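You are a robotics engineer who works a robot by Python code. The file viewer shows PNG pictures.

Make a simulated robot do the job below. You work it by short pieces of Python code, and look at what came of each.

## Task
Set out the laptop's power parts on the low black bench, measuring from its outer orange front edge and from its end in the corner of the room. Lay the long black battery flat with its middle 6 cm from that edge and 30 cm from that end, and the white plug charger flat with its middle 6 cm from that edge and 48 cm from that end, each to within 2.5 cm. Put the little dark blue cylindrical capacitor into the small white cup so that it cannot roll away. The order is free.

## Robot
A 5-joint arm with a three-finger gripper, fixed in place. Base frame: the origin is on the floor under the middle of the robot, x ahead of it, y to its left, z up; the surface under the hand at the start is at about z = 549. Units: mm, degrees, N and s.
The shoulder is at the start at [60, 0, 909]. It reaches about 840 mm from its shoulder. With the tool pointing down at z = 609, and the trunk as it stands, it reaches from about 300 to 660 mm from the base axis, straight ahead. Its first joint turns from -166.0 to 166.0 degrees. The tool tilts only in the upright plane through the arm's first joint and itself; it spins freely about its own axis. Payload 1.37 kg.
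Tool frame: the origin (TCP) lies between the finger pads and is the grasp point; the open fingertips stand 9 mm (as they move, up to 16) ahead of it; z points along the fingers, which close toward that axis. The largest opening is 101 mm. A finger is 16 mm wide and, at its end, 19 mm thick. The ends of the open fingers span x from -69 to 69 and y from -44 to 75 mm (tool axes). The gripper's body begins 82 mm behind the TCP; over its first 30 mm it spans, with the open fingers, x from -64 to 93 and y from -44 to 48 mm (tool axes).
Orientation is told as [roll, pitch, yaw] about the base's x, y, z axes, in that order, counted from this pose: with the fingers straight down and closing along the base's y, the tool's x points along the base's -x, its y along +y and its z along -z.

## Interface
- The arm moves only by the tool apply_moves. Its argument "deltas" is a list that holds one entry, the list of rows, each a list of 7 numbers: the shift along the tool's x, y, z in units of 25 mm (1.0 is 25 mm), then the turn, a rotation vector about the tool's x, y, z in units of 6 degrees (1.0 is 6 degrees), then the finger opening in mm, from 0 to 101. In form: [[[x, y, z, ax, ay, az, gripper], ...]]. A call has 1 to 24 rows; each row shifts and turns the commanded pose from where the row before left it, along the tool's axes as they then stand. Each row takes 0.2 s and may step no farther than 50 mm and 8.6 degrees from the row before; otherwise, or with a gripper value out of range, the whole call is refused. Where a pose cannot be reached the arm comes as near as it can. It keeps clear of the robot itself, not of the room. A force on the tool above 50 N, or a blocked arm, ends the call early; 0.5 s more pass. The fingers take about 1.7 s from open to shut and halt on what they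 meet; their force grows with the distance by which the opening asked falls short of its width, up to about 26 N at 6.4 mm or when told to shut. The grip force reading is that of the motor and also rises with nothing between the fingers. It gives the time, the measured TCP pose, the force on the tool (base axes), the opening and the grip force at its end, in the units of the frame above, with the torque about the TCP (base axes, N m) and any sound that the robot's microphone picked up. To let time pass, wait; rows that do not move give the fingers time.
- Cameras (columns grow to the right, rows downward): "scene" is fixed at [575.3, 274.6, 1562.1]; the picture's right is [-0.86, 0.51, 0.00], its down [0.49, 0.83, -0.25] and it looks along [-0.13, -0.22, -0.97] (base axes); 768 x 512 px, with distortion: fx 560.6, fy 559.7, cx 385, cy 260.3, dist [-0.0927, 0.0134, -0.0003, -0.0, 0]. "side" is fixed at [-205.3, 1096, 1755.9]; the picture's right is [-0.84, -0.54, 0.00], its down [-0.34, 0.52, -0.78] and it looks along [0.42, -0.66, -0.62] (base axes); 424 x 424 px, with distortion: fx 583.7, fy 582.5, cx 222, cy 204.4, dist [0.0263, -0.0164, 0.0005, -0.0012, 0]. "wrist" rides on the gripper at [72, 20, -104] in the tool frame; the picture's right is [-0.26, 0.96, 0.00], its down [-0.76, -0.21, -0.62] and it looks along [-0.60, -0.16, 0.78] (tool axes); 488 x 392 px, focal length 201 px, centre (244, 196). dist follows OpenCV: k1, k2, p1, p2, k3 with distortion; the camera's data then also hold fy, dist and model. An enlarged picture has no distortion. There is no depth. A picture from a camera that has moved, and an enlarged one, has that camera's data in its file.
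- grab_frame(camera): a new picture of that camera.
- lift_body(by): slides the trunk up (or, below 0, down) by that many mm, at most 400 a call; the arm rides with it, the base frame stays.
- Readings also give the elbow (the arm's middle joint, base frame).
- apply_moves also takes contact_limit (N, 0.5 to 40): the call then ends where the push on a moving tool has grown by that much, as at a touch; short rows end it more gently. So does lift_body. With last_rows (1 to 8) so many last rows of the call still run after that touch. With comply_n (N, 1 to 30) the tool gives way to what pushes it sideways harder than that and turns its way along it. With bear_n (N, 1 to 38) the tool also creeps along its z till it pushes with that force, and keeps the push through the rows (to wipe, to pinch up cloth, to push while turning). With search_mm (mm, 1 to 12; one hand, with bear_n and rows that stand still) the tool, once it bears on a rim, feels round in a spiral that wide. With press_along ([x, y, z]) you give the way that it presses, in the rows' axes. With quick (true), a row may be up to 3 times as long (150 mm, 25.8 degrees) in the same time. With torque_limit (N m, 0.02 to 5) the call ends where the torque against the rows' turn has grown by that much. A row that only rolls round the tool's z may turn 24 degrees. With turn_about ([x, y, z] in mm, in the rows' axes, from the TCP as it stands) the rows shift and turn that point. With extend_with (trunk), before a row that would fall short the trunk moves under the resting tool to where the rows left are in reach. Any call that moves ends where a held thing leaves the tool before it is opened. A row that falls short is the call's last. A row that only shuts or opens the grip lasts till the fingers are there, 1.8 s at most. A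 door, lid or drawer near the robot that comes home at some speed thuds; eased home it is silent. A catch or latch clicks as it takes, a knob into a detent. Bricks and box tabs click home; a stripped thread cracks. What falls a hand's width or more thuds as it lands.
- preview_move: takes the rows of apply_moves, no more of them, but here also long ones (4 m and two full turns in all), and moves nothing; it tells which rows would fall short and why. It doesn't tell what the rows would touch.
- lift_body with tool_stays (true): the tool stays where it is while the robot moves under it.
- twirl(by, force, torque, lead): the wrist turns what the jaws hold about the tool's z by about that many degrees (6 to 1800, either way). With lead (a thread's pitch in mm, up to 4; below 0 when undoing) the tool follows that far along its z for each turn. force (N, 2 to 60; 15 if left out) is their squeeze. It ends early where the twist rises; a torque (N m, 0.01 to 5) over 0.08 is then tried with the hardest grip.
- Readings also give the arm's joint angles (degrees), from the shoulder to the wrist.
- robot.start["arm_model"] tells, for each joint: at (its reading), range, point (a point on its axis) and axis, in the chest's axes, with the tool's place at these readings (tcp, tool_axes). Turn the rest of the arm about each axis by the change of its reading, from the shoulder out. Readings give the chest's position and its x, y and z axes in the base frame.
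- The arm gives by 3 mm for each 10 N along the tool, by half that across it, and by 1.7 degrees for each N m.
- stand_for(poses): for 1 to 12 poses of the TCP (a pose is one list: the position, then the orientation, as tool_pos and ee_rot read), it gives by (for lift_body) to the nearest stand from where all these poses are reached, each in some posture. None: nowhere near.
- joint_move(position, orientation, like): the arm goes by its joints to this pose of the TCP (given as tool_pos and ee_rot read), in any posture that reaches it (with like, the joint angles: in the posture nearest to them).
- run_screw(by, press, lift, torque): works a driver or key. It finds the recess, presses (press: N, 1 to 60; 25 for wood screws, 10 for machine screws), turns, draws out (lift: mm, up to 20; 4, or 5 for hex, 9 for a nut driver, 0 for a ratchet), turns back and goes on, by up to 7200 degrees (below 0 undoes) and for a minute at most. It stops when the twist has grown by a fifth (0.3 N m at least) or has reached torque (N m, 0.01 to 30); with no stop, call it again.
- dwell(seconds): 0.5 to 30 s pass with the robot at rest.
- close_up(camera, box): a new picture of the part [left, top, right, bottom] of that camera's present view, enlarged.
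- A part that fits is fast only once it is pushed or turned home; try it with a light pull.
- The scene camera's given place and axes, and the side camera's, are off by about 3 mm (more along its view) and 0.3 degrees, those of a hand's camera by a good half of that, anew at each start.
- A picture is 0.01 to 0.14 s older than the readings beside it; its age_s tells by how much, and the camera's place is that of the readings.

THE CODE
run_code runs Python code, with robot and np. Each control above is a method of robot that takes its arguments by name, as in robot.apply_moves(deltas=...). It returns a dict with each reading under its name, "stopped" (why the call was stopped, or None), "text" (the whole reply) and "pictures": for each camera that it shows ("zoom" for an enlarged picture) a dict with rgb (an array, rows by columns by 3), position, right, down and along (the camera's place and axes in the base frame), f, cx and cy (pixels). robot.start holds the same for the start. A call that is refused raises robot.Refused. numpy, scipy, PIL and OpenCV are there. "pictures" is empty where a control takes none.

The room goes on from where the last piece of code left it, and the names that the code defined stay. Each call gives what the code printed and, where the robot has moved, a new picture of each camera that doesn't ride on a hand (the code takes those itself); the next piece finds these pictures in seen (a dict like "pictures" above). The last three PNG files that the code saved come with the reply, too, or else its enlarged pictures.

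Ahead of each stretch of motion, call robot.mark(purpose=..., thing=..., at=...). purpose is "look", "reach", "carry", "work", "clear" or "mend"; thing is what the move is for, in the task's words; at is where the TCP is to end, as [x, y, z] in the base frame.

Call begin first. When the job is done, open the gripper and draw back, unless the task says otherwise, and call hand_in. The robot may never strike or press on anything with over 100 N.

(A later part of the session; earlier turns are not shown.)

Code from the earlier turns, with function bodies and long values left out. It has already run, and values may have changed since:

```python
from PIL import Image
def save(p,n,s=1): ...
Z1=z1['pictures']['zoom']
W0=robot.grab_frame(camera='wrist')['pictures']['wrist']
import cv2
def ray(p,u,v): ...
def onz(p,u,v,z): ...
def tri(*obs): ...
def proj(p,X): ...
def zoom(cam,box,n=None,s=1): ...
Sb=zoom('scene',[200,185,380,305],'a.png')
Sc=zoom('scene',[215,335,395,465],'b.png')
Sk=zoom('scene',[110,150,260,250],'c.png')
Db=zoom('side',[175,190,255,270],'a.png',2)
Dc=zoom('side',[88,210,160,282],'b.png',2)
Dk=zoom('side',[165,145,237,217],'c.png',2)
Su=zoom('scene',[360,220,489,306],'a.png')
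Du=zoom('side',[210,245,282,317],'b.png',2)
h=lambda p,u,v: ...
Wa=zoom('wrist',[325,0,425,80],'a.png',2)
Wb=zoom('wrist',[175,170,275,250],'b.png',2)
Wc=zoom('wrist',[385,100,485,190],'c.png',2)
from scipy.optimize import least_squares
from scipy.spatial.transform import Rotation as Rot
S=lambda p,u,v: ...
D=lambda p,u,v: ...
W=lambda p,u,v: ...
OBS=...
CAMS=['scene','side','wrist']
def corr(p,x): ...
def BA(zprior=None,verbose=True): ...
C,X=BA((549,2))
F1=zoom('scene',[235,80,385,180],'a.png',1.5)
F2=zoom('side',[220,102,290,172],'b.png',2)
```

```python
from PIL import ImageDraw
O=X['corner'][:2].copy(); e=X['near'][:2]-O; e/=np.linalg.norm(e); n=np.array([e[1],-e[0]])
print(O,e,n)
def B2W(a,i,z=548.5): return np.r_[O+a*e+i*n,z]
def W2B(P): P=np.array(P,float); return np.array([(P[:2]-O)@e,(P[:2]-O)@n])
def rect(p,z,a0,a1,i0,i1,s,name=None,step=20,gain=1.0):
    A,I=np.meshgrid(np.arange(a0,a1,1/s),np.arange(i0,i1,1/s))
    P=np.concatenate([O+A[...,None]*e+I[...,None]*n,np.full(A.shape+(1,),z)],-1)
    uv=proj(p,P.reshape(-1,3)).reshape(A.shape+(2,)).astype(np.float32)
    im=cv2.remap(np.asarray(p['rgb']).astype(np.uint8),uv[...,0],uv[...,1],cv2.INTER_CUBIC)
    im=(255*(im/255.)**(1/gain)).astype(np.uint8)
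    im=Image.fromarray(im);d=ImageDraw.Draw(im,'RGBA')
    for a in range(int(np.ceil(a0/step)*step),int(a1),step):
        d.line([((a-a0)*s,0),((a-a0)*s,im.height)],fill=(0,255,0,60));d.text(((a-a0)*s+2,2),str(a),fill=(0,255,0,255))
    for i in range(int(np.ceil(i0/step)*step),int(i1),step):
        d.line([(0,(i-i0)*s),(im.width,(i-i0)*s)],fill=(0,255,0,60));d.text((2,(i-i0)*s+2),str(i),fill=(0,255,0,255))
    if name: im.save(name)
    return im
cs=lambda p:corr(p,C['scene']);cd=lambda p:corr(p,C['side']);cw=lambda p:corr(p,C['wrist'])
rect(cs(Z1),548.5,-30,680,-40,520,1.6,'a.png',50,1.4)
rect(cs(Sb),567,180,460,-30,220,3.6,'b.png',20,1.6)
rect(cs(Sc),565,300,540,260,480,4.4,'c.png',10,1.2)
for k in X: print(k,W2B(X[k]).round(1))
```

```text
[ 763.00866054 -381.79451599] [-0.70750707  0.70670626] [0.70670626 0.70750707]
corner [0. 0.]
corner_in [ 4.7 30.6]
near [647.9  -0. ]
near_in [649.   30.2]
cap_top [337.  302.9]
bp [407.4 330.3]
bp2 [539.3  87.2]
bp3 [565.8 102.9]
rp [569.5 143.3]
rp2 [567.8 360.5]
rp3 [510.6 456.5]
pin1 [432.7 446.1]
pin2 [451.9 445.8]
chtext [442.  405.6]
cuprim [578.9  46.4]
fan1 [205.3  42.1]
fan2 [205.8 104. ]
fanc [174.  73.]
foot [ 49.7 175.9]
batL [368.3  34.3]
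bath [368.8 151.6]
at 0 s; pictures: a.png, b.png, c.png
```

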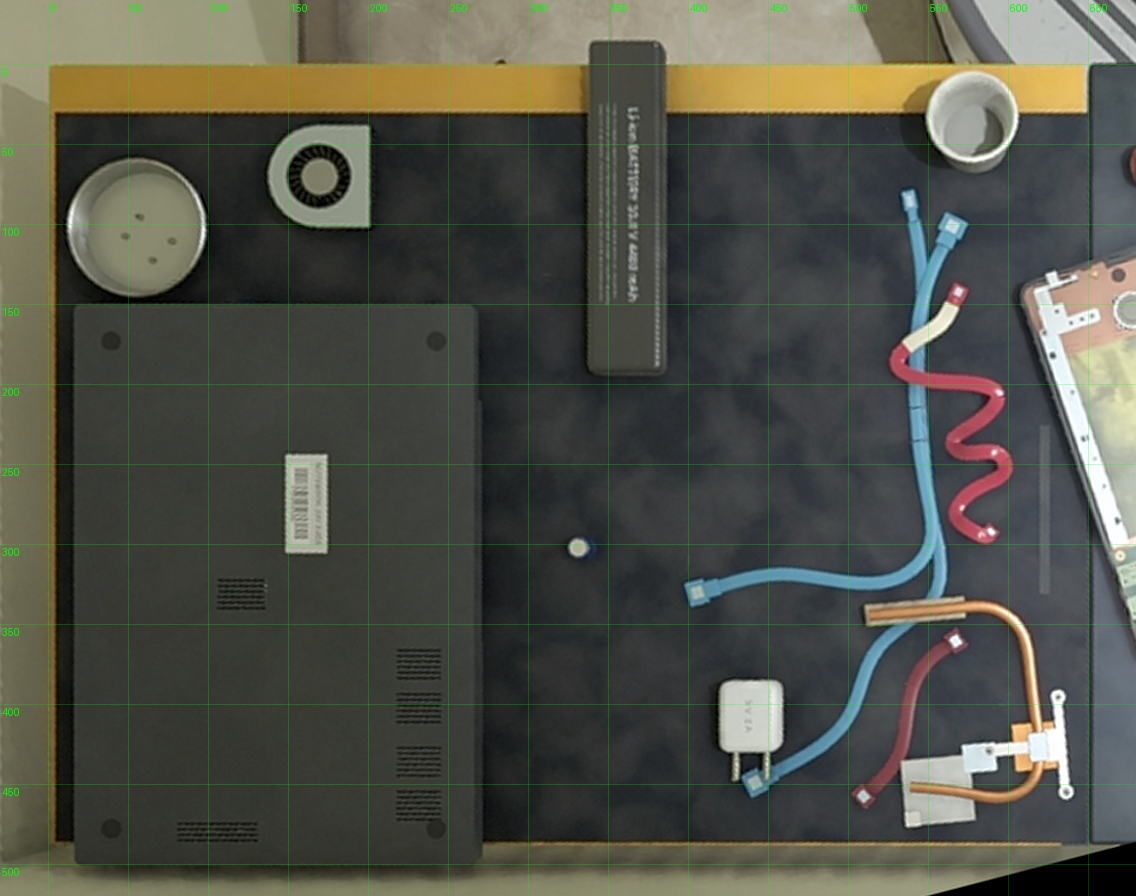

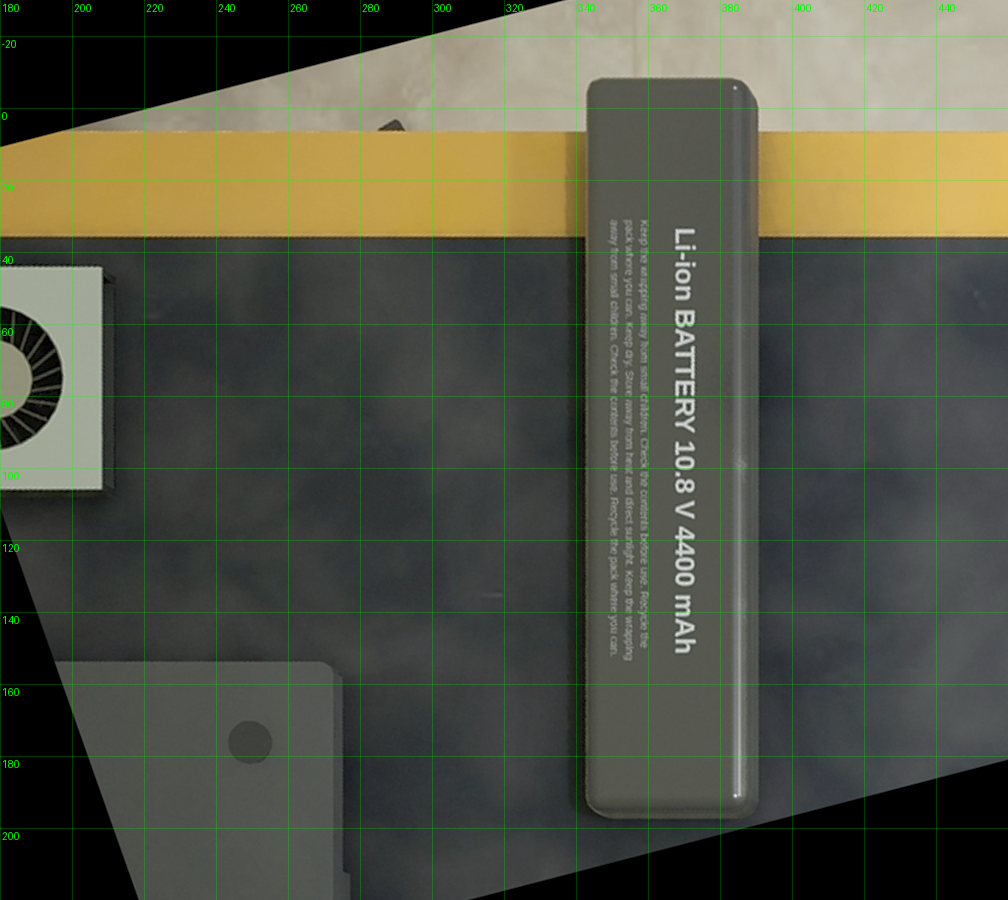

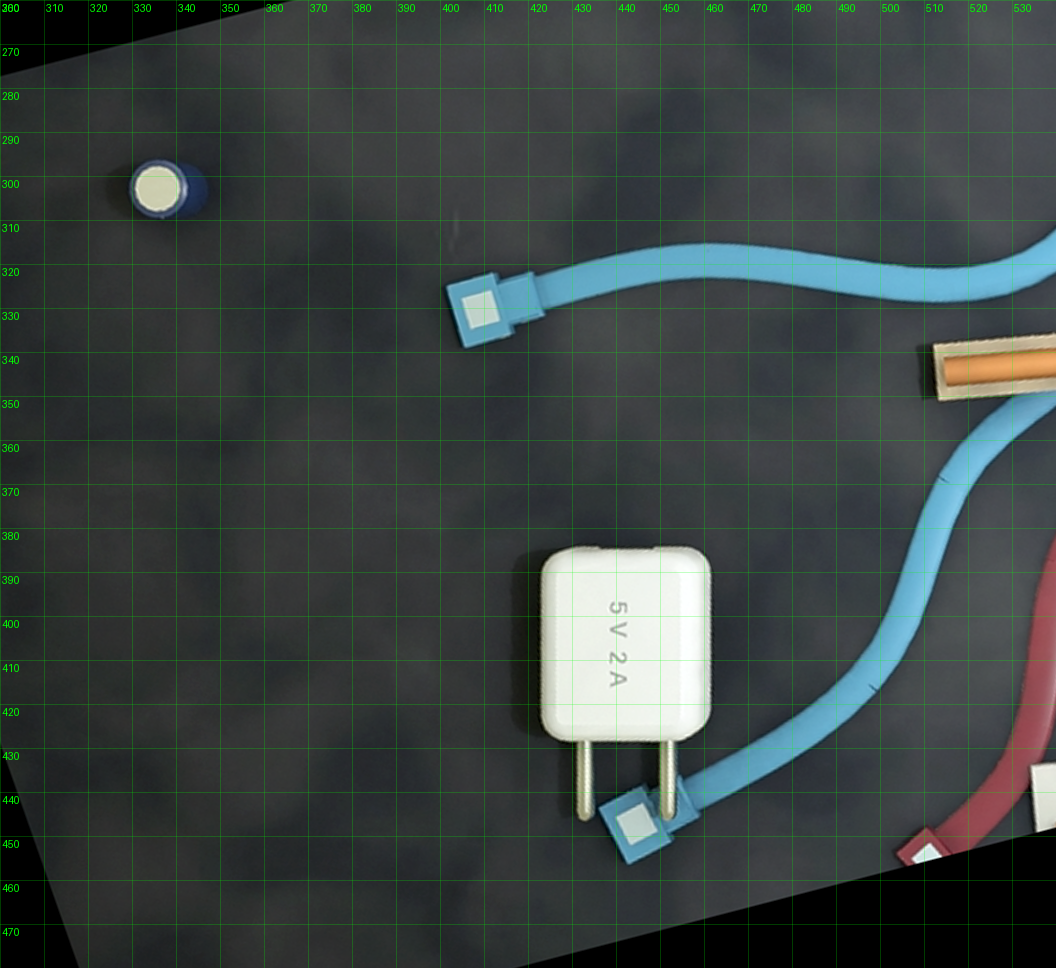

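```python
R0=np.diag([-1.,1,-1]); AX=np.array([59.5,0.5])
def Rof(p,tilt,yaw):
    r=np.array(p[:2])-AX; r/=np.linalg.norm(r)
    ax=np.array([r[1],-r[0],0])
    return Rot.from_rotvec(ax*np.radians(tilt)).as_matrix()@Rot.from_euler('z',yaw,degrees=True).as_matrix()@R0
def rpy(R): return Rot.from_matrix(R@R0.T).as_euler('xyz',degrees=True)
def Rread(r): return Rot.from_euler('xyz',r['ee_rot'],degrees=True).as_matrix()@R0
print(Rof([700,0,0],20,0)[:,2])
for name,tip in [('charger',B2W(447,406.5,565)),('cap',B2W(337,303,560))]:
    for t in range(16,32):
        R=Rof(tip,t,-15);p=tip-14*R[:,2]
        r=robot.stand_for(poses=[list(map(float,np.r_[p,rpy(R)]))])
        print(name,t,p.round(0),r['text'][:150])
B1=zoom('scene',[420,40,740,330],'a.png',1.4)
B2=zoom('side',[240,220,424,424],'b.png',2)
```

```text
[ 3.42020039e-01 -2.66994566e-04 -9.39692621e-01]
charger 16 [730. 221. 578.] by: None
charger 17 [730. 220. 578.] by: None
charger 18 [730. 220. 578.] by: None
charger 19 [730. 220. 578.] by: None
charger 20 [729. 220. 578.] by: None
charger 21 [729. 220. 578.] by: None
charger 22 [729. 220. 578.] by: None
charger 23 [729. 220. 578.] by: None
charger 24 [729. 220. 578.] by: None
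charger 25 [728. 220. 578.] by: None
charger 26 [728. 220. 578.] by: None
charger 27 [728. 220. 577.] by: None
charger 28 [728. 220. 577.] by: None
charger 29 [728. 220. 577.] by: None
charger 30 [727. 220. 577.] by: None
charger 31 [727. 219. 577.] by: None
cap 16 [735.  70. 573.] by: None
cap 17 [735.  70. 573.] by: None
cap 18 [734.  70. 573.] by: None
cap 19 [734.  70. 573.] by: None
cap 20 [734.  70. 573.] by: None
cap 21 [734.  70. 573.] by: None
cap 22 [733.  70. 573.] by: None
cap 23 [733.  70. 573.] by: None
cap 24 [733.  70. 573.] by: None
cap 25 [733.  70. 573.] by: None
cap 26 [733.  70. 573.] by: -100.0
cap 27 [732.  70. 572.] by: -100.0
cap 28 [732.  70. 572.] by: -100.0
cap 29 [732.  70. 572.] by: -100.0
cap 30 [732.  70. 572.] by: -100.0
cap 31 [732.  70. 572.] by: -100.0
at 0 s; pictures: scene, side, a.png, b.png
```

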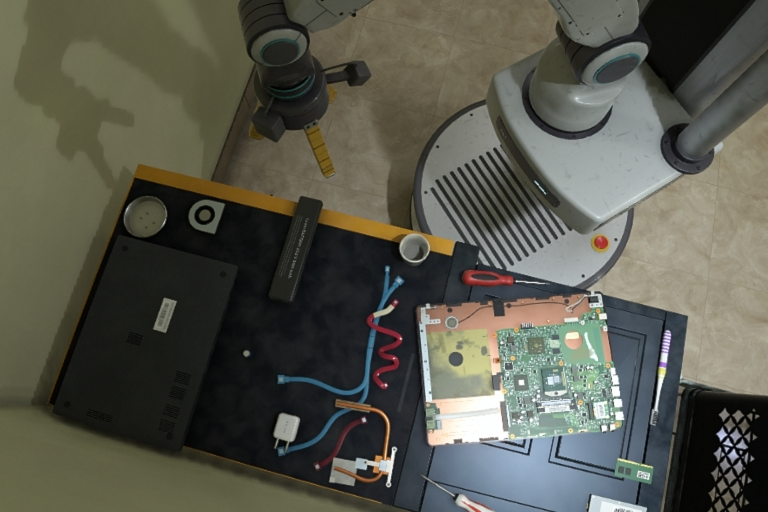

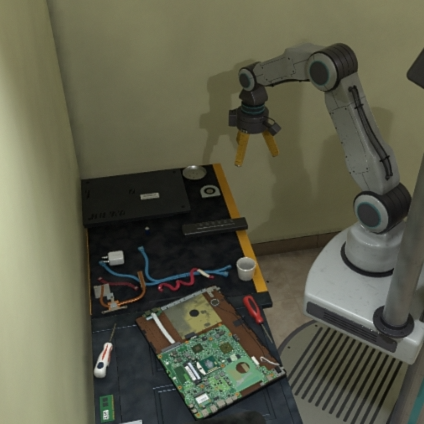

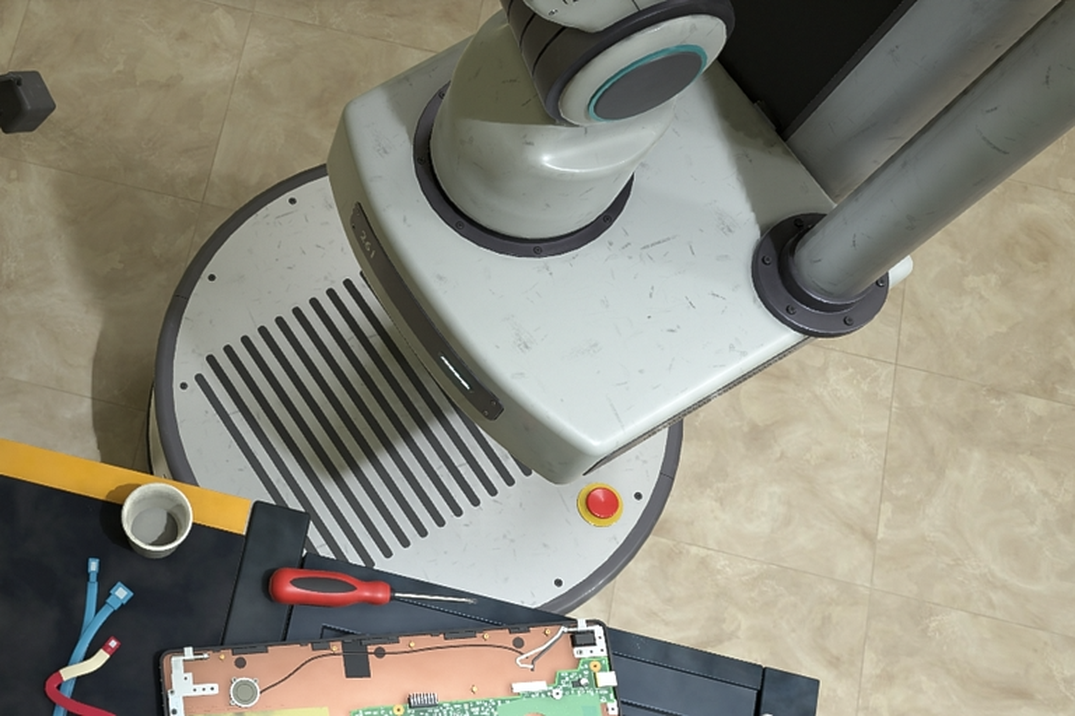

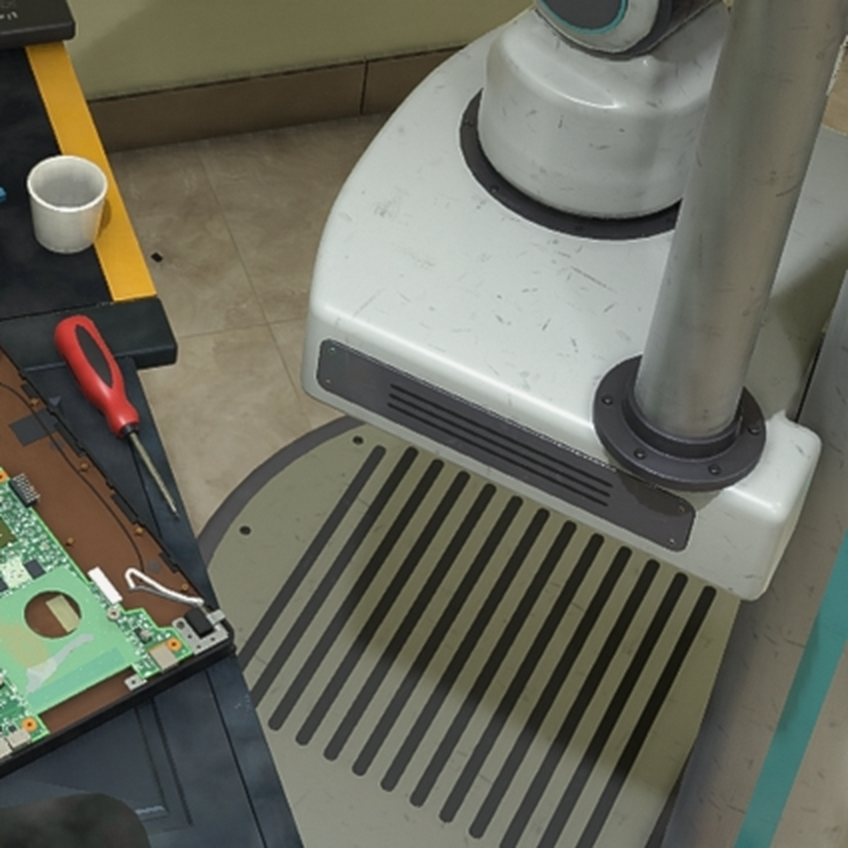

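```python
cur=dict(p=np.array(robot.start['tool_pos']),R=Rread(robot.start))
def row(p0,Ra,p1,Rb,g):
    return [float(x) for x in np.r_[Ra.T@(p1-p0)/25,np.degrees(Rot.from_matrix(Ra.T@Rb).as_rotvec())/6,g]]
for t in (23,24,25,26,28,32):
    tip=B2W(447,406.5,565+116)
    R=Rof(tip,t,-15);p=tip-14*R[:,2]
    r=robot.preview_move(deltas=[[row(cur['p'],cur['R'],p,R,70)]])
    print(t,r['text'])
Pc,res=tri((cs(B1),590/1.4,450/1.4),(cd(B2),316/2,312/2));print(Pc,res,W2B(Pc))
Pc,res=tri((cs(B1),560/1.4,482/1.4),(cd(B2),306/2,393/2));print(Pc,res,W2B(Pc))
print(W2B(onz(cs(B1),603/1.4,621/1.4,565)),W2B(onz(cs(B1),310/1.4,514/1.4,548)),W2B(onz(cs(B1),476/1.4,601/1.4,550)))
```

```text
23 would fall short: row 1 (row 1: the arm can't take that pose from this posture; short by 343.0 mm and 23.0 degrees; no clear posture reaches the last pose from here; with extend_with the robot looks for a place from which the rows are in reach)
24 would fall short: row 1 (row 1: the arm can't take that pose from this posture; short by 343.0 mm and 24.0 degrees; no clear posture reaches the last pose from here; with extend_with the robot looks for a place from which the rows are in reach)
25 would fall short: row 1 (row 1: the arm can't take that pose from this posture; short by 354.0 mm and 26.0 degrees; another posture of the arm reaches the last pose; with extend_with the robot looks for a place from which the rows are in reach)
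26 would fall short: row 1 (row 1: the arm can't take that pose from this posture; short by 354.0 mm and 26.0 degrees; another posture of the arm reaches the last pose; with extend_with the robot looks for a place from which the rows are in reach)
28 would fall short: row 1 (row 1: the arm can't take that pose from this posture; short by 366.0 mm and 29.0 degrees; another posture of the arm reaches the last pose; with extend_with the robot looks for a place from which the rows are in reach)
32 would fall short: row 1 (row 1: the arm can't take that pose from this posture; short by 377.0 mm and 32.0 degrees; another posture of the arm reaches the last pose; with extend_with the robot looks for a place from which the rows are in reach)
[142.4 197.9 736.2] [0.7, 0.7] [848.75876174 -28.45005748]
[140.9 200.6 671. ] [0.7, 0.7] [851.72812926 -27.59984778]
[932.51409345  32.35734989] [ 6.96574837e+02 -4.74600230e-01] [838.09085627  37.13452192]
at 0 s; pictures: scene, side
```

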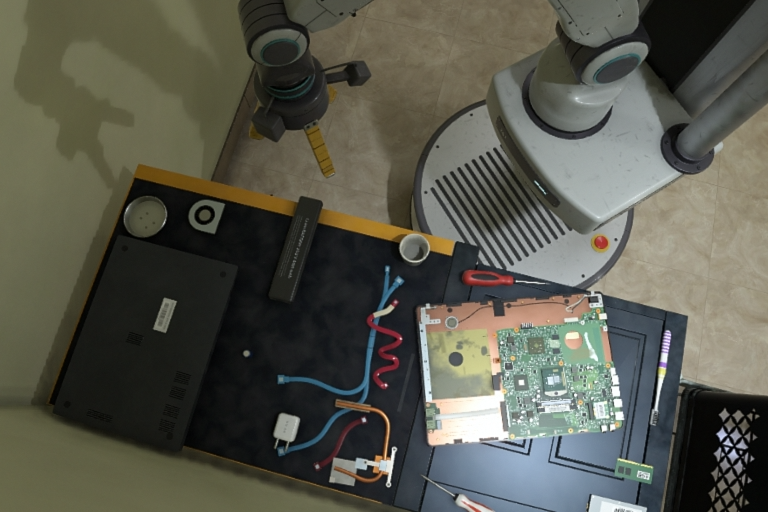

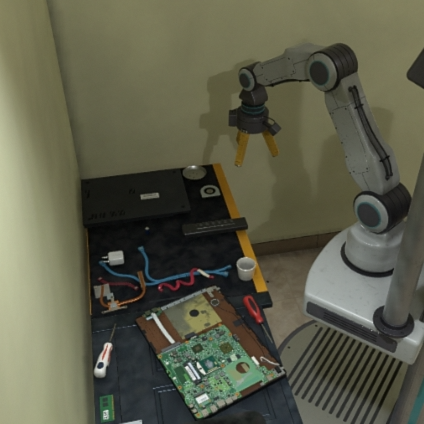

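```python
from scipy.interpolate import PchipInterpolator
cur.update(t=0.,yaw=0.,g=98.3)
def plan(wps,start=None):
    # wps: list of (p,tilt,yaw,g,nrows); smooth monotone interpolation through them
    s=start or cur
    K=[np.r_[s['p'],s['t'],s['yaw'],s['g']]];T=[0]
    for p,t,y,g,k in wps: K.append(np.r_[p,t,y,g]);T.append(T[-1]+k)
    f=PchipInterpolator(T,np.array(K),axis=0)
    rows=[];p0,Ra=s['p'],s['R']
    for j in range(1,T[-1]+1):
        v=f(j);R=Rof(v[:3],v[3],v[4]);rows.append(row(p0,Ra,v[:3],R,float(np.clip(v[5],0,101))));p0,Ra=v[:3],R
    a=np.array(rows)
    assert np.linalg.norm(a[:,:3],axis=1).max()<2 and np.linalg.norm(a[:,3:6],axis=1).max()<8.6/6,(np.linalg.norm(a[:,:3],axis=1).max()*25,np.linalg.norm(a[:,3:6],axis=1).max()*6)
    return rows,dict(p=p0,R=Ra,t=v[3],yaw=v[4],g=v[5])
for t in (24,24.5,25,26,28):
    tip=B2W(447,406.5,565+116)
    R=Rof(tip,t,-15);p=tip-14*R[:,2]
    rows,_=plan([(p,t,-15,70,20)])
    print(t,robot.preview_move(deltas=[rows])['text'])
# finger shape in tool frame
Rt=Rread(robot.start);pt=np.array(robot.start['tool_pos'])
for nm,a,b in [('tip outer corner +x',(773,712),(232,772)),('tip outer corner -x',(701,752),(175,757)),('bolt1',(613,341),(303,361)),('bolt2',(566,366),(269,351))]:
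    P,res=tri((cs(F1),a[0]/1.5,a[1]/1.5),(cd(F2),b[0]/2,b[1]/2));print(nm,(Rt.T@(P-pt)).round(1),res)
```

```text
24 would fall short: row 20 (row 20: the arm is stretched; short by 4.0 mm and 0.0 degrees; no clear posture reaches the last pose from here; with extend_with the robot looks for a place from which the rows are in reach)
24.5 every row is in reach
25 every row is in reach
26 every row is in reach
28 every row is in reach
tip outer corner +x [ 6.8 77.5 -2. ] [0.2, 0.2]
tip outer corner -x [-8.4 77.1 -0.2] [0.1, 0.1]
bolt1 [  3.2  44.7 -92.2] [0.1, 0.1]
bolt2 [ -5.7  44.6 -91.8] [0.1, 0.1]
at 0 s; pictures: scene, side
```

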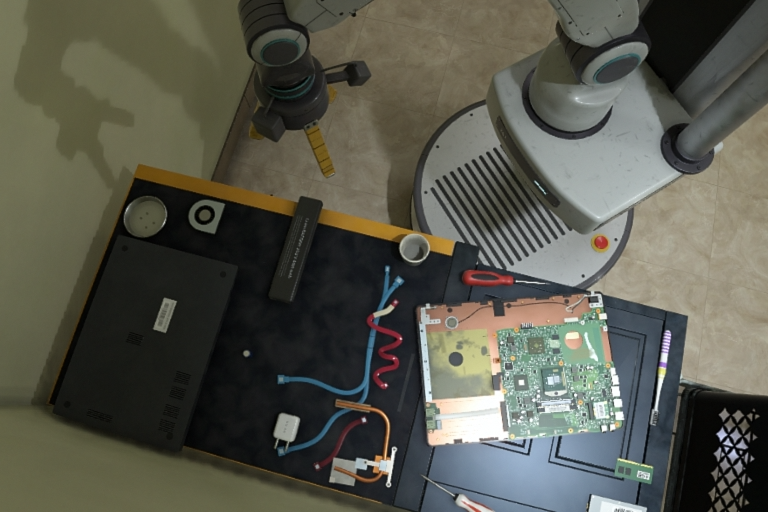

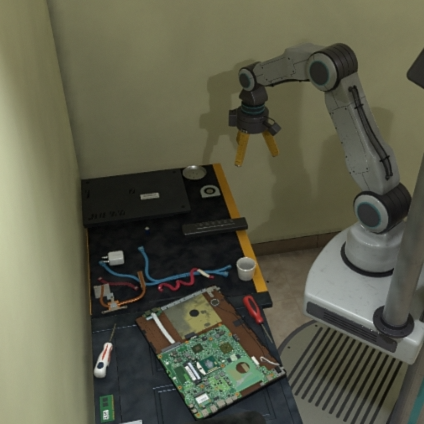

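```python
def go(wps,**kw):
    global last
    rows,end=plan(wps)
    assert len(rows)<=24,len(rows)
    r=robot.apply_moves(deltas=[rows],**kw);last=r
    print(r['text']);print('aim',end['p'].round(1),rpy(end['R']).round(1))
    if r['stopped'] is None: cur.update(end)
    else: cur.update(end);cur['p']=np.array(r['tool_pos']);cur['R']=Rread(r)
    return r
gb=B2W(365.5-11,94,567)
robot.mark(purpose='reach',thing='long black battery',at=[float(x) for x in gb])
r=robot.lift_body(by=-110);print(r['text'])
cur['p']=np.array(r['tool_pos']);cur['R']=Rread(r)
go([(gb+[0,0,55],0,45,98.3,8)])
W1=robot.grab_frame(camera='wrist')['pictures']['wrist'];save(W1,'a.png',2)
```

```text
time: 1.9
tool_pos: [478.9, -110.5, 734.5]
ee_rot: [0.0, -0.1, 0.0]
contact_force: [0.1, -0.3, 0.1]
torque: [0.01, 0.01, 0.03]
finger_gap: 98.3
gripper_force: 0.1
joint angles: [14.9, 28.5, 0.0, 93.5, 0.0, 58.0, -14.9]
elbow: [242.9, -49.9, 1075.6]
trunk travel left (down, up): [-198.0, 392.0]
chest position: [-0.5, 1.0, 798.3]
chest axes: [[1.0, 0.0, 0.0], [0.0, 1.0, -0.0004], [0.0, 0.0004, 1.0]]
time: 4.2
tool_pos: [579.4, -63.2, 620.7]
ee_rot: [0.1, 0.1, 44.9]
contact_force: [0.4, 0.1, 0.4]
torque: [0.04, 0.02, 0.03]
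finger_gap: 98.3
gripper_force: 0.0
joint angles: [7.0, 51.9, 0.0, 73.3, 0.0, 55.0, -52.0]
elbow: [346.1, -34.8, 979.1]
joints allow a turn about the tool's z of: [220.0, -120.0]
trunk travel left (down, up): [-198.0, 392.0]
chest position: [-0.2, 1.1, 798.3]
chest axes: [[1.0, 0.0, -0.0004], [0.0, 1.0, -0.0005], [0.0004, 0.0005, 1.0]]
aim [578.6 -64.8 622. ] [ 0.  0. 45.]
at 4 s; pictures: scene, side, a.png
```

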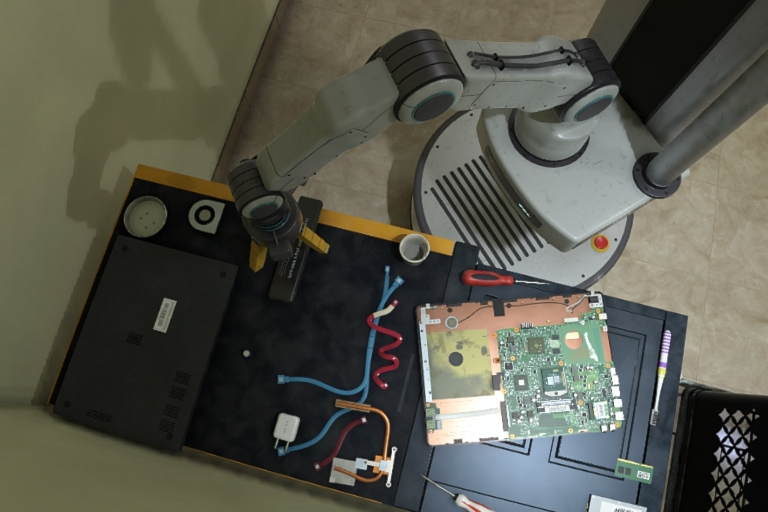

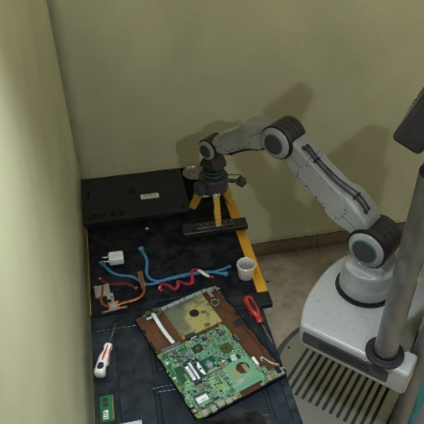

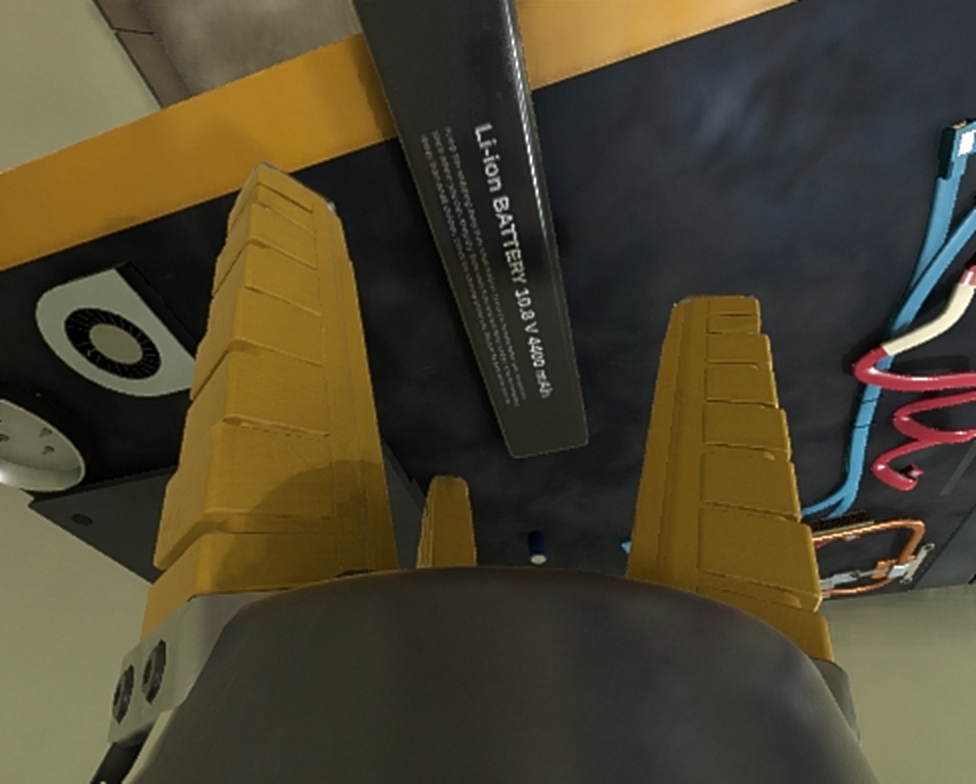

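```python
W1a=zoom('wrist',[225,220,325,300],'a.png',2)
W1b=zoom('wrist',[200,40,300,120],'b.png',2)
rect(cw(W1),569,280,460,-20,220,3.6,'c.png',20,1.4)
```

```text
at 4 s; pictures: a.png, b.png, c.png
```

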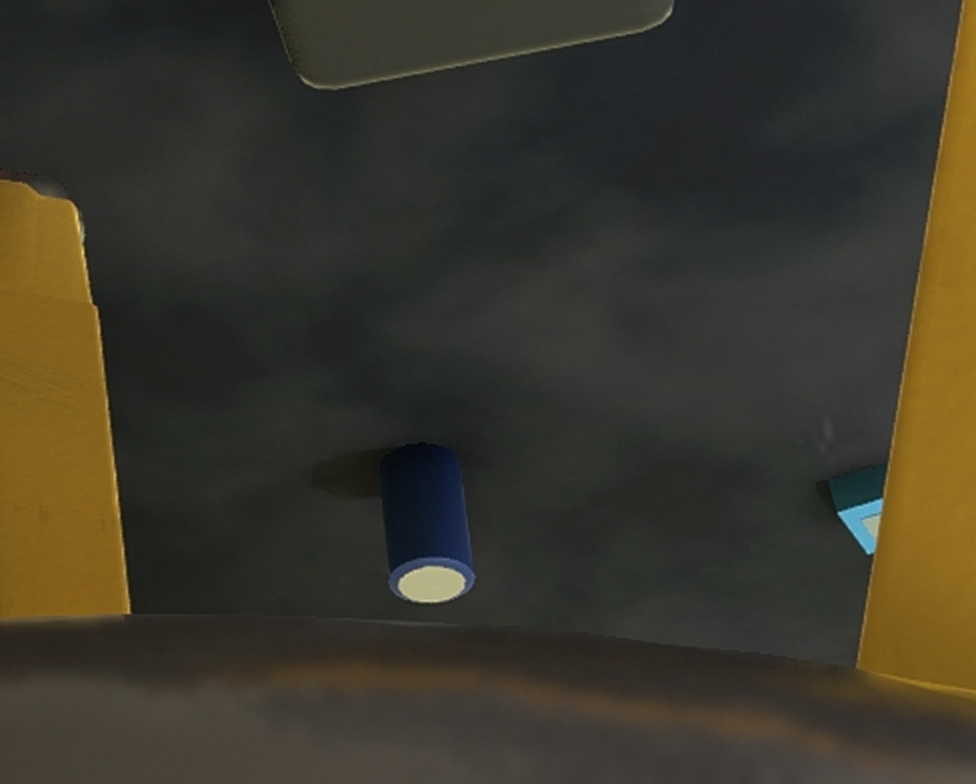

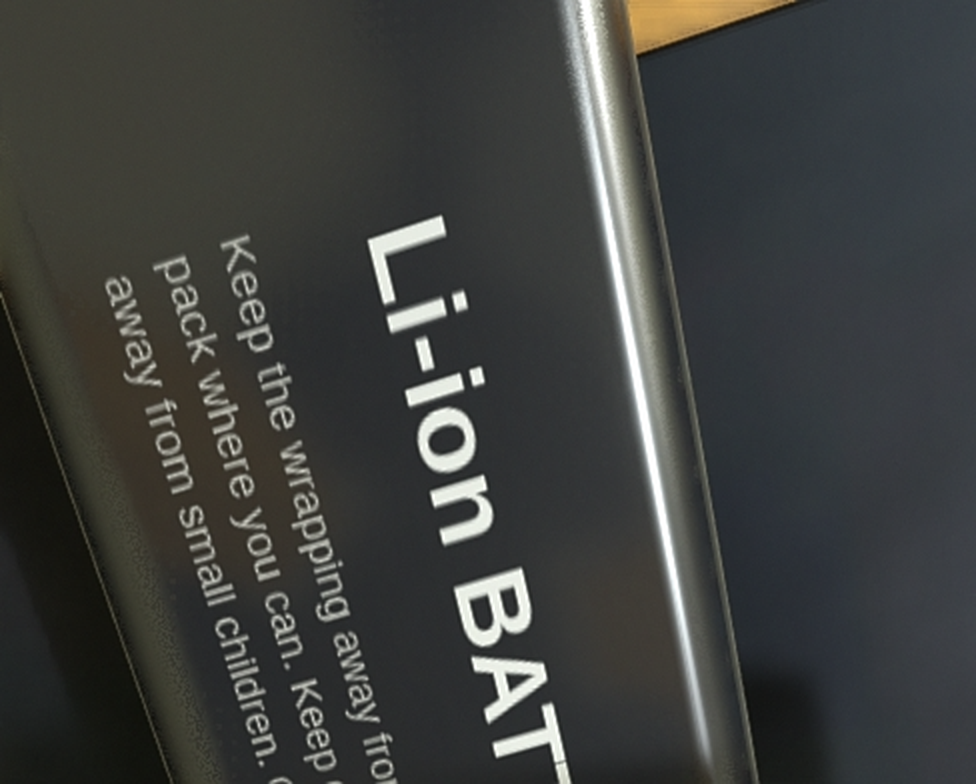

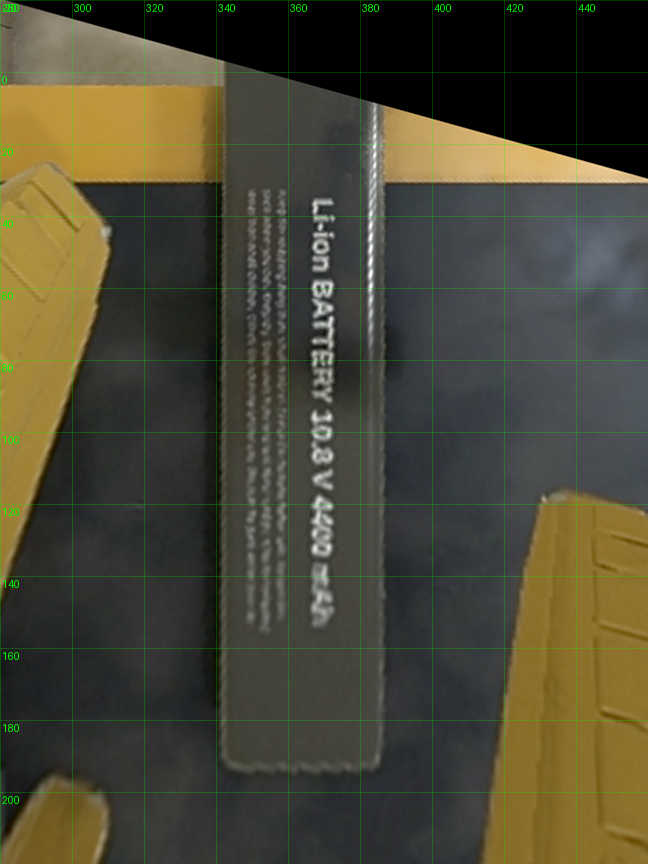

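```python
OBS['cap_top'].append(W(W1a,432,583))
OBS['batL']=[S(Sb,456.5,144.5),D(Db,624,350),W(W1b,367,238)]
C,X=BA((549,2))
cur['p']=cur['p']+[0.8,0.8,-1.2]
gb=B2W(364.5-11,94,567)
go([(gb,0,45,98.3,4)])
r=robot.apply_moves(deltas=[[[0,0,0,0,0,0,0]]]);cur['g']=0;print(r['text']);last=r
W2=robot.grab_frame(camera='wrist')['pictures']['wrist'];save(W2,'a.png',2)
G1=zoom('scene',[225,190,354,290],'b.png',1.3)
G2=zoom('side',[180,178,252,250],'c.png',2)
```

```text
cost 6.947284766267475
scene [ 1.09 -0.84 -2.36  0.09  0.02 -0.04]
side [-0.55 -0.37  0.06  0.06 -0.13 -0.09]
wrist [ 1.58 -0.    1.06 -0.04  0.06  0.09]
corner [ 764.2 -380.1  546.6]
corner_in [ 782.5 -355.1  548.6]
near [305.6  77.6 546.6]
near_in [326.2  99.7 548.6]
cap_top [739.8  72.2 569.8]
bp [709.2 141.4 555.7]
bp2 [444.   62.6 556.1]
bp3 [436.4  92.4 556. ]
rp [462.3 123.6 553.9]
rp2 [617.  276.2 555. ]
rp3 [725.2 303.7 555.7]
pin1 [773.1 241.2 562. ]
pin2 [759.3 254.6 562.7]
chtext [737.9 219.1 573.8]
cuprim [387.2  61.6 594.5]
fan1 [ 648.6 -205.4  559.1]
fan2 [ 692.  -161.2  559.8]
fanc [ 692.6 -205.6  558.2]
foot [ 853.3 -220.7  566.7]
batL [527.5 -95.7 569.8]
bath [610.3 -12.3 570.3]
time: 5.6
tool_pos: [577.7, -65.9, 568.1]
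ee_rot: [0.1, 0.1, 44.9]
contact_force: [-0.2, 1.0, 0.2]
torque: [0.0, 0.02, 0.03]
finger_gap: 98.3
gripper_force: 0.1
joint angles: [7.2, 57.3, 0.0, 74.5, 0.0, 48.4, -52.1]
elbow: [360.8, -38.4, 950.9]
joints allow a turn about the tool's z of: [220.0, -120.0]
trunk travel left (down, up): [-198.0, 392.0]
chest position: [-0.2, 1.1, 798.3]
chest axes: [[1.0, 0.0, -0.0004], [0.0, 1.0, -0.0005], [0.0004, 0.0005, 1.0]]
aim [579.3 -65.5 567. ] [ 0.  0. 45.]
time: 7.2
tool_pos: [577.6, -66.3, 568.5]
ee_rot: [0.2, 0.2, 44.9]
contact_force: [-1.2, -0.4, 1.7]
mean force: [-0.31, -0.29, 0.48]
torque: [-0.03, 0.0, 0.03]
finger_gap: 61.7
gripper_force: 24.7
joint angles: [7.3, 57.3, 0.0, 74.4, 0.0, 48.6, -52.2]
elbow: [360.8, -38.4, 950.9]
joints allow a turn about the tool's z of: [220.0, -120.0]
trunk travel left (down, up): [-198.0, 392.0]
chest position: [-0.3, 1.1, 798.3]
chest axes: [[1.0, 0.0, -0.0003], [0.0, 1.0, -0.0005], [0.0003, 0.0005, 1.0]]
at 7 s; pictures: scene, side, a.png, b.png, c.png
```

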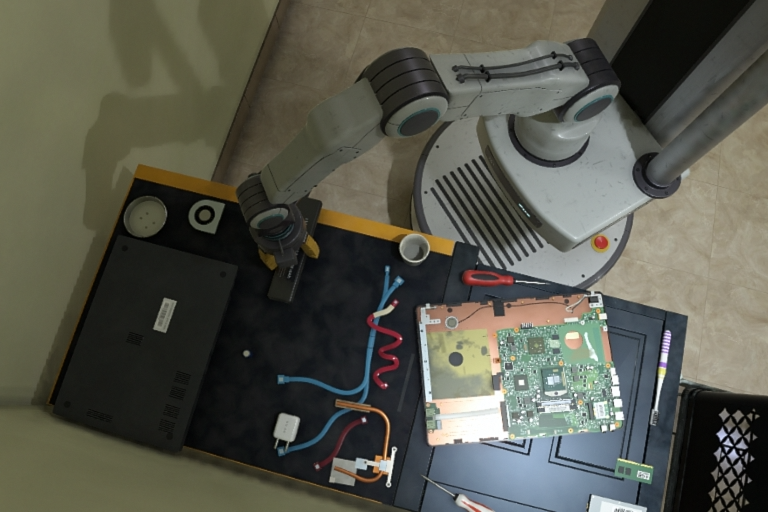

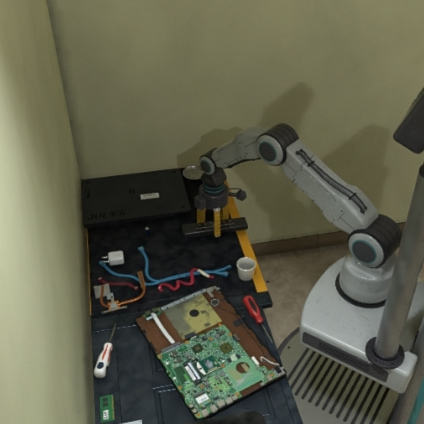

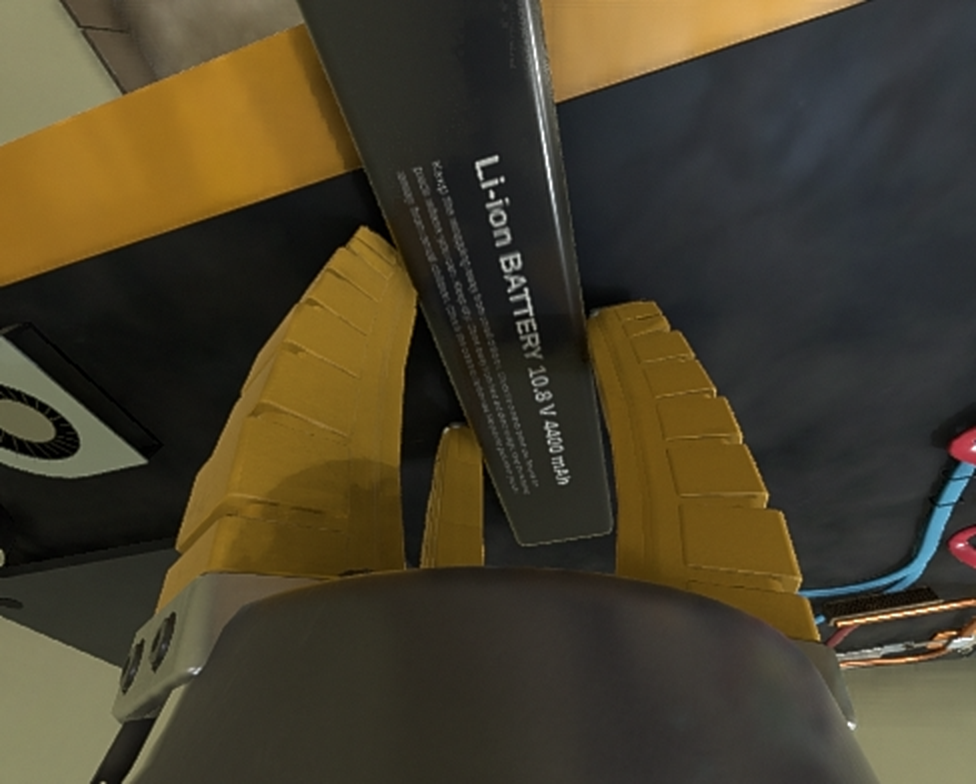

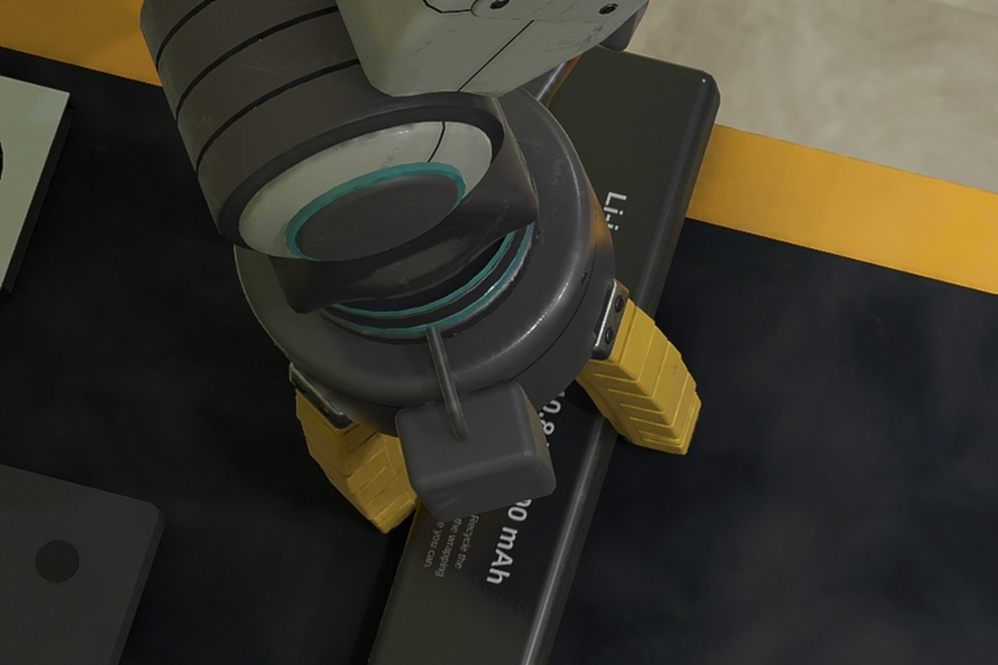

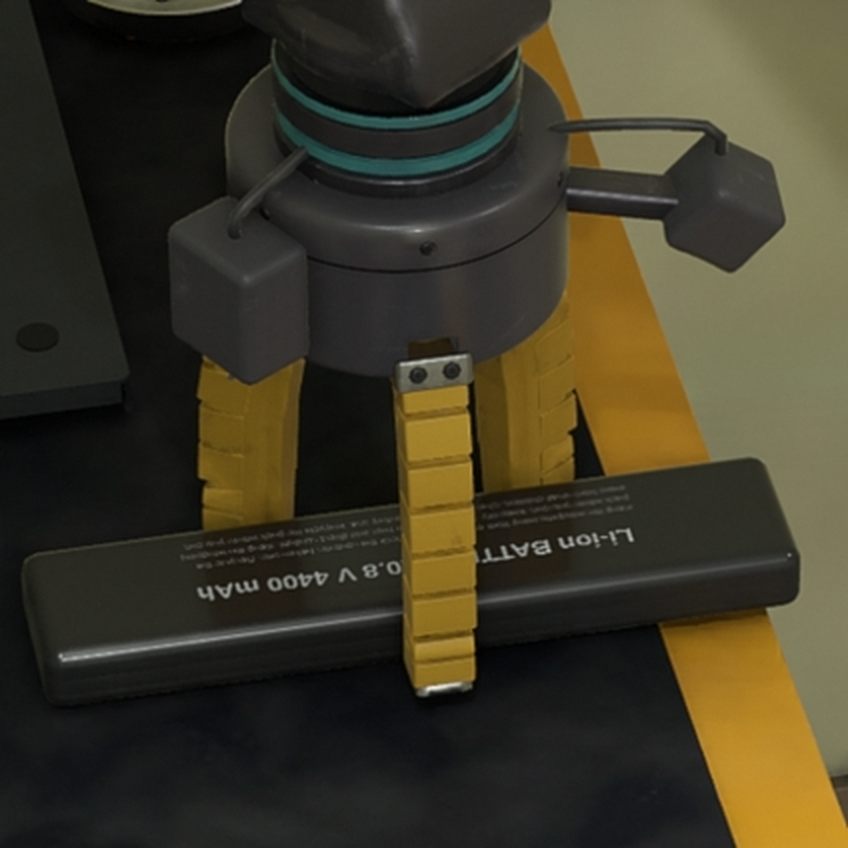

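```python
def setframe():
    global O,e,n
    O=X['corner'][:2].copy(); e=X['near'][:2]-O; e/=np.linalg.norm(e); n=np.array([e[1],-e[0]])
setframe()
def fingerview(p,r,ang,off,name=None,s=7,rng=(-5,90,-100,25)):
    # rectify a picture on the side plane of the finger at tool angle ang, offset off sideways
    Rt=Rread(r);pt=np.array(r['tool_pos'])
    d=np.array([np.cos(np.radians(ang)),np.sin(np.radians(ang)),0]);t=np.array([d[1],-d[0],0])
    A,Zz=np.meshgrid(np.arange(rng[0],rng[1],1/s),np.arange(rng[2],rng[3],1/s))
    P=A[...,None]*d+off*t+Zz[...,None]*np.array([0,0,1.])
    P=P@Rt.T+pt
    uv=proj(p,P.reshape(-1,3)).reshape(A.shape+(2,)).astype(np.float32)
    im=Image.fromarray(cv2.remap(np.asarray(p['rgb']).astype(np.uint8),uv[...,0],uv[...,1],cv2.INTER_CUBIC));dr=ImageDraw.Draw(im,'RGBA')
    for a in range(0,rng[1],10): dr.line([((a-rng[0])*s,0),((a-rng[0])*s,im.height)],fill=(0,255,0,70));dr.text(((a-rng[0])*s+2,2),str(a),fill=(0,255,0,255))
    for z in range(rng[2],rng[3],10): dr.line([(0,(z-rng[2])*s),(im.width,(z-rng[2])*s)],fill=(0,255,0,70));dr.text((2,(z-rng[2])*s+2),str(z),fill=(0,255,0,255))
    if name: im.save(name)
    return im
def hcat(ims,name):
    o=Image.new('RGB',(sum(i.width for i in ims),max(i.height for i in ims)));x=0
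    for i in ims:o.paste(i,(x,0));x+=i.width
    o.save(name)
W2a=zoom('wrist',[250,130,450,300])
r62=last
hcat([fingerview(cw(W0),robot.start,90,8),fingerview(cw(W2a),last,90,8)],'a.png')
rect(cw(W2),569.8,300,420,-20,220,4,'b.png',10,1.4)
print(W2B(last['tool_pos']))
Rt=Rread(last);pt=np.array(last['tool_pos'])
P,res=tri((cs(G1),687/1.3,453/1.3),(cd(G2),416/2,690/2));print((Rt.T@(P-pt)).round(1),res)
```

```text
[353.71901074  90.30135876]
[-10.5  54.6   9. ] [0.3, 0.3]
at 7 s; pictures: a.png, b.png
```

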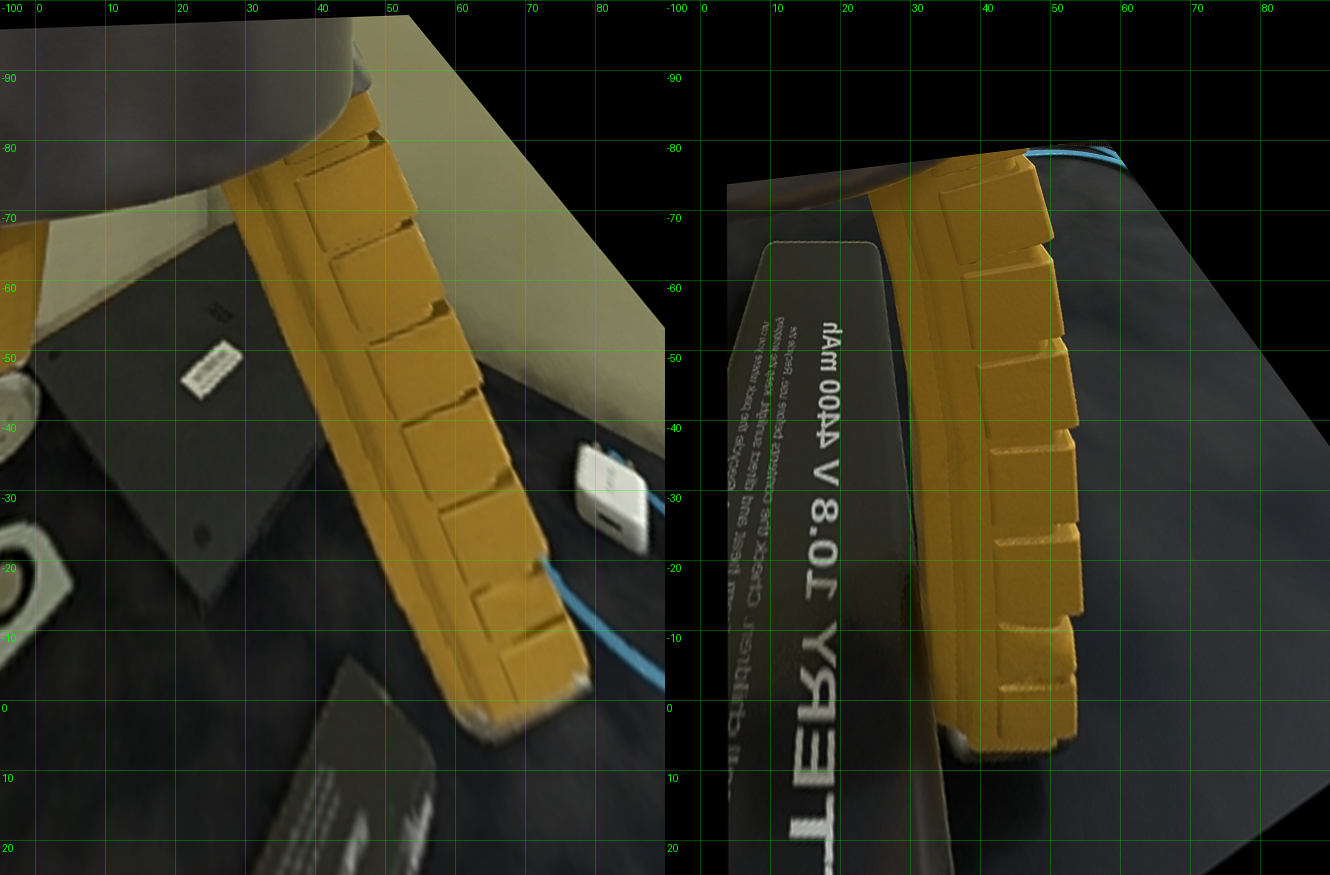

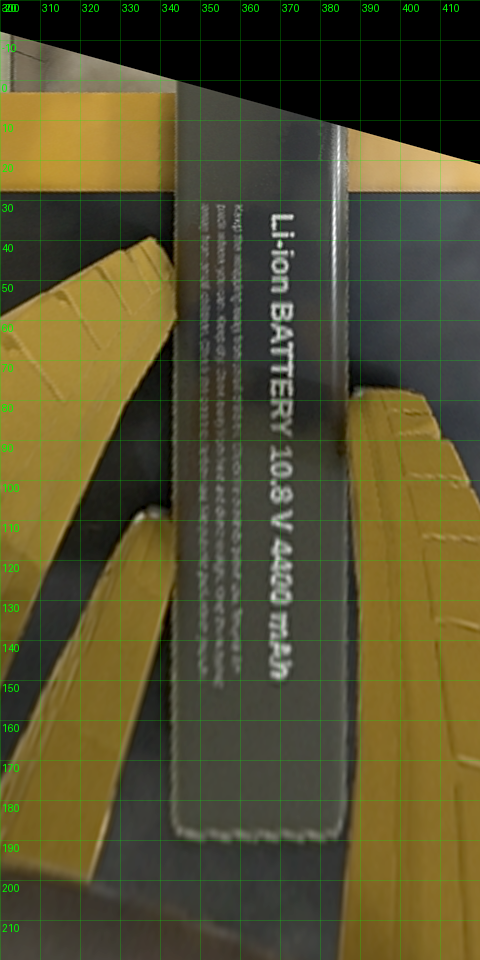

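```python
g0=cur['p'].copy()
pb=B2W(316.5,49.5,567)
robot.mark(purpose='carry',thing='long black battery',at=[float(x) for x in pb])
go([(g0+[0,0,30],0,45,0,3),((g0+pb)/2+[0,0,45],0,0,0,8),(pb+[0,0,24],0,-45,0,8)])
W3=robot.grab_frame(camera='wrist')['pictures']['wrist'];save(W3,'a.png',2)
G3=zoom('scene',[170,175,350,295],'b.png',1.3)
G4=zoom('side',[180,170,252,242],'c.png',2)
```

```text
time: 11.4
tool_pos: [574.6, -122.8, 589.8]
ee_rot: [-0.1, 0.1, -45.2]
contact_force: [-1.1, 0.8, -0.4]
torque: [-0.01, 0.0, 0.0]
finger_gap: 51.0
gripper_force: 3.0
joint angles: [13.4, 56.0, 0.0, 71.9, 0.0, 52.2, 31.9]
elbow: [350.4, -69.4, 959.6]
joints allow a turn about the tool's z of: [140.0, -200.0]
trunk travel left (down, up): [-198.0, 392.0]
chest position: [-0.2, 1.0, 798.3]
chest axes: [[1.0, 0.0, -0.0004], [0.0, 1.0, -0.0003], [0.0004, 0.0003, 1.0]]
stopped in row 19: the held thing left the tool; the commanded pose is now the measured one
aim [ 575.1 -121.5  591. ] [  0.   0. -45.]
at 12 s; pictures: scene, side, a.png, b.png, c.png
```

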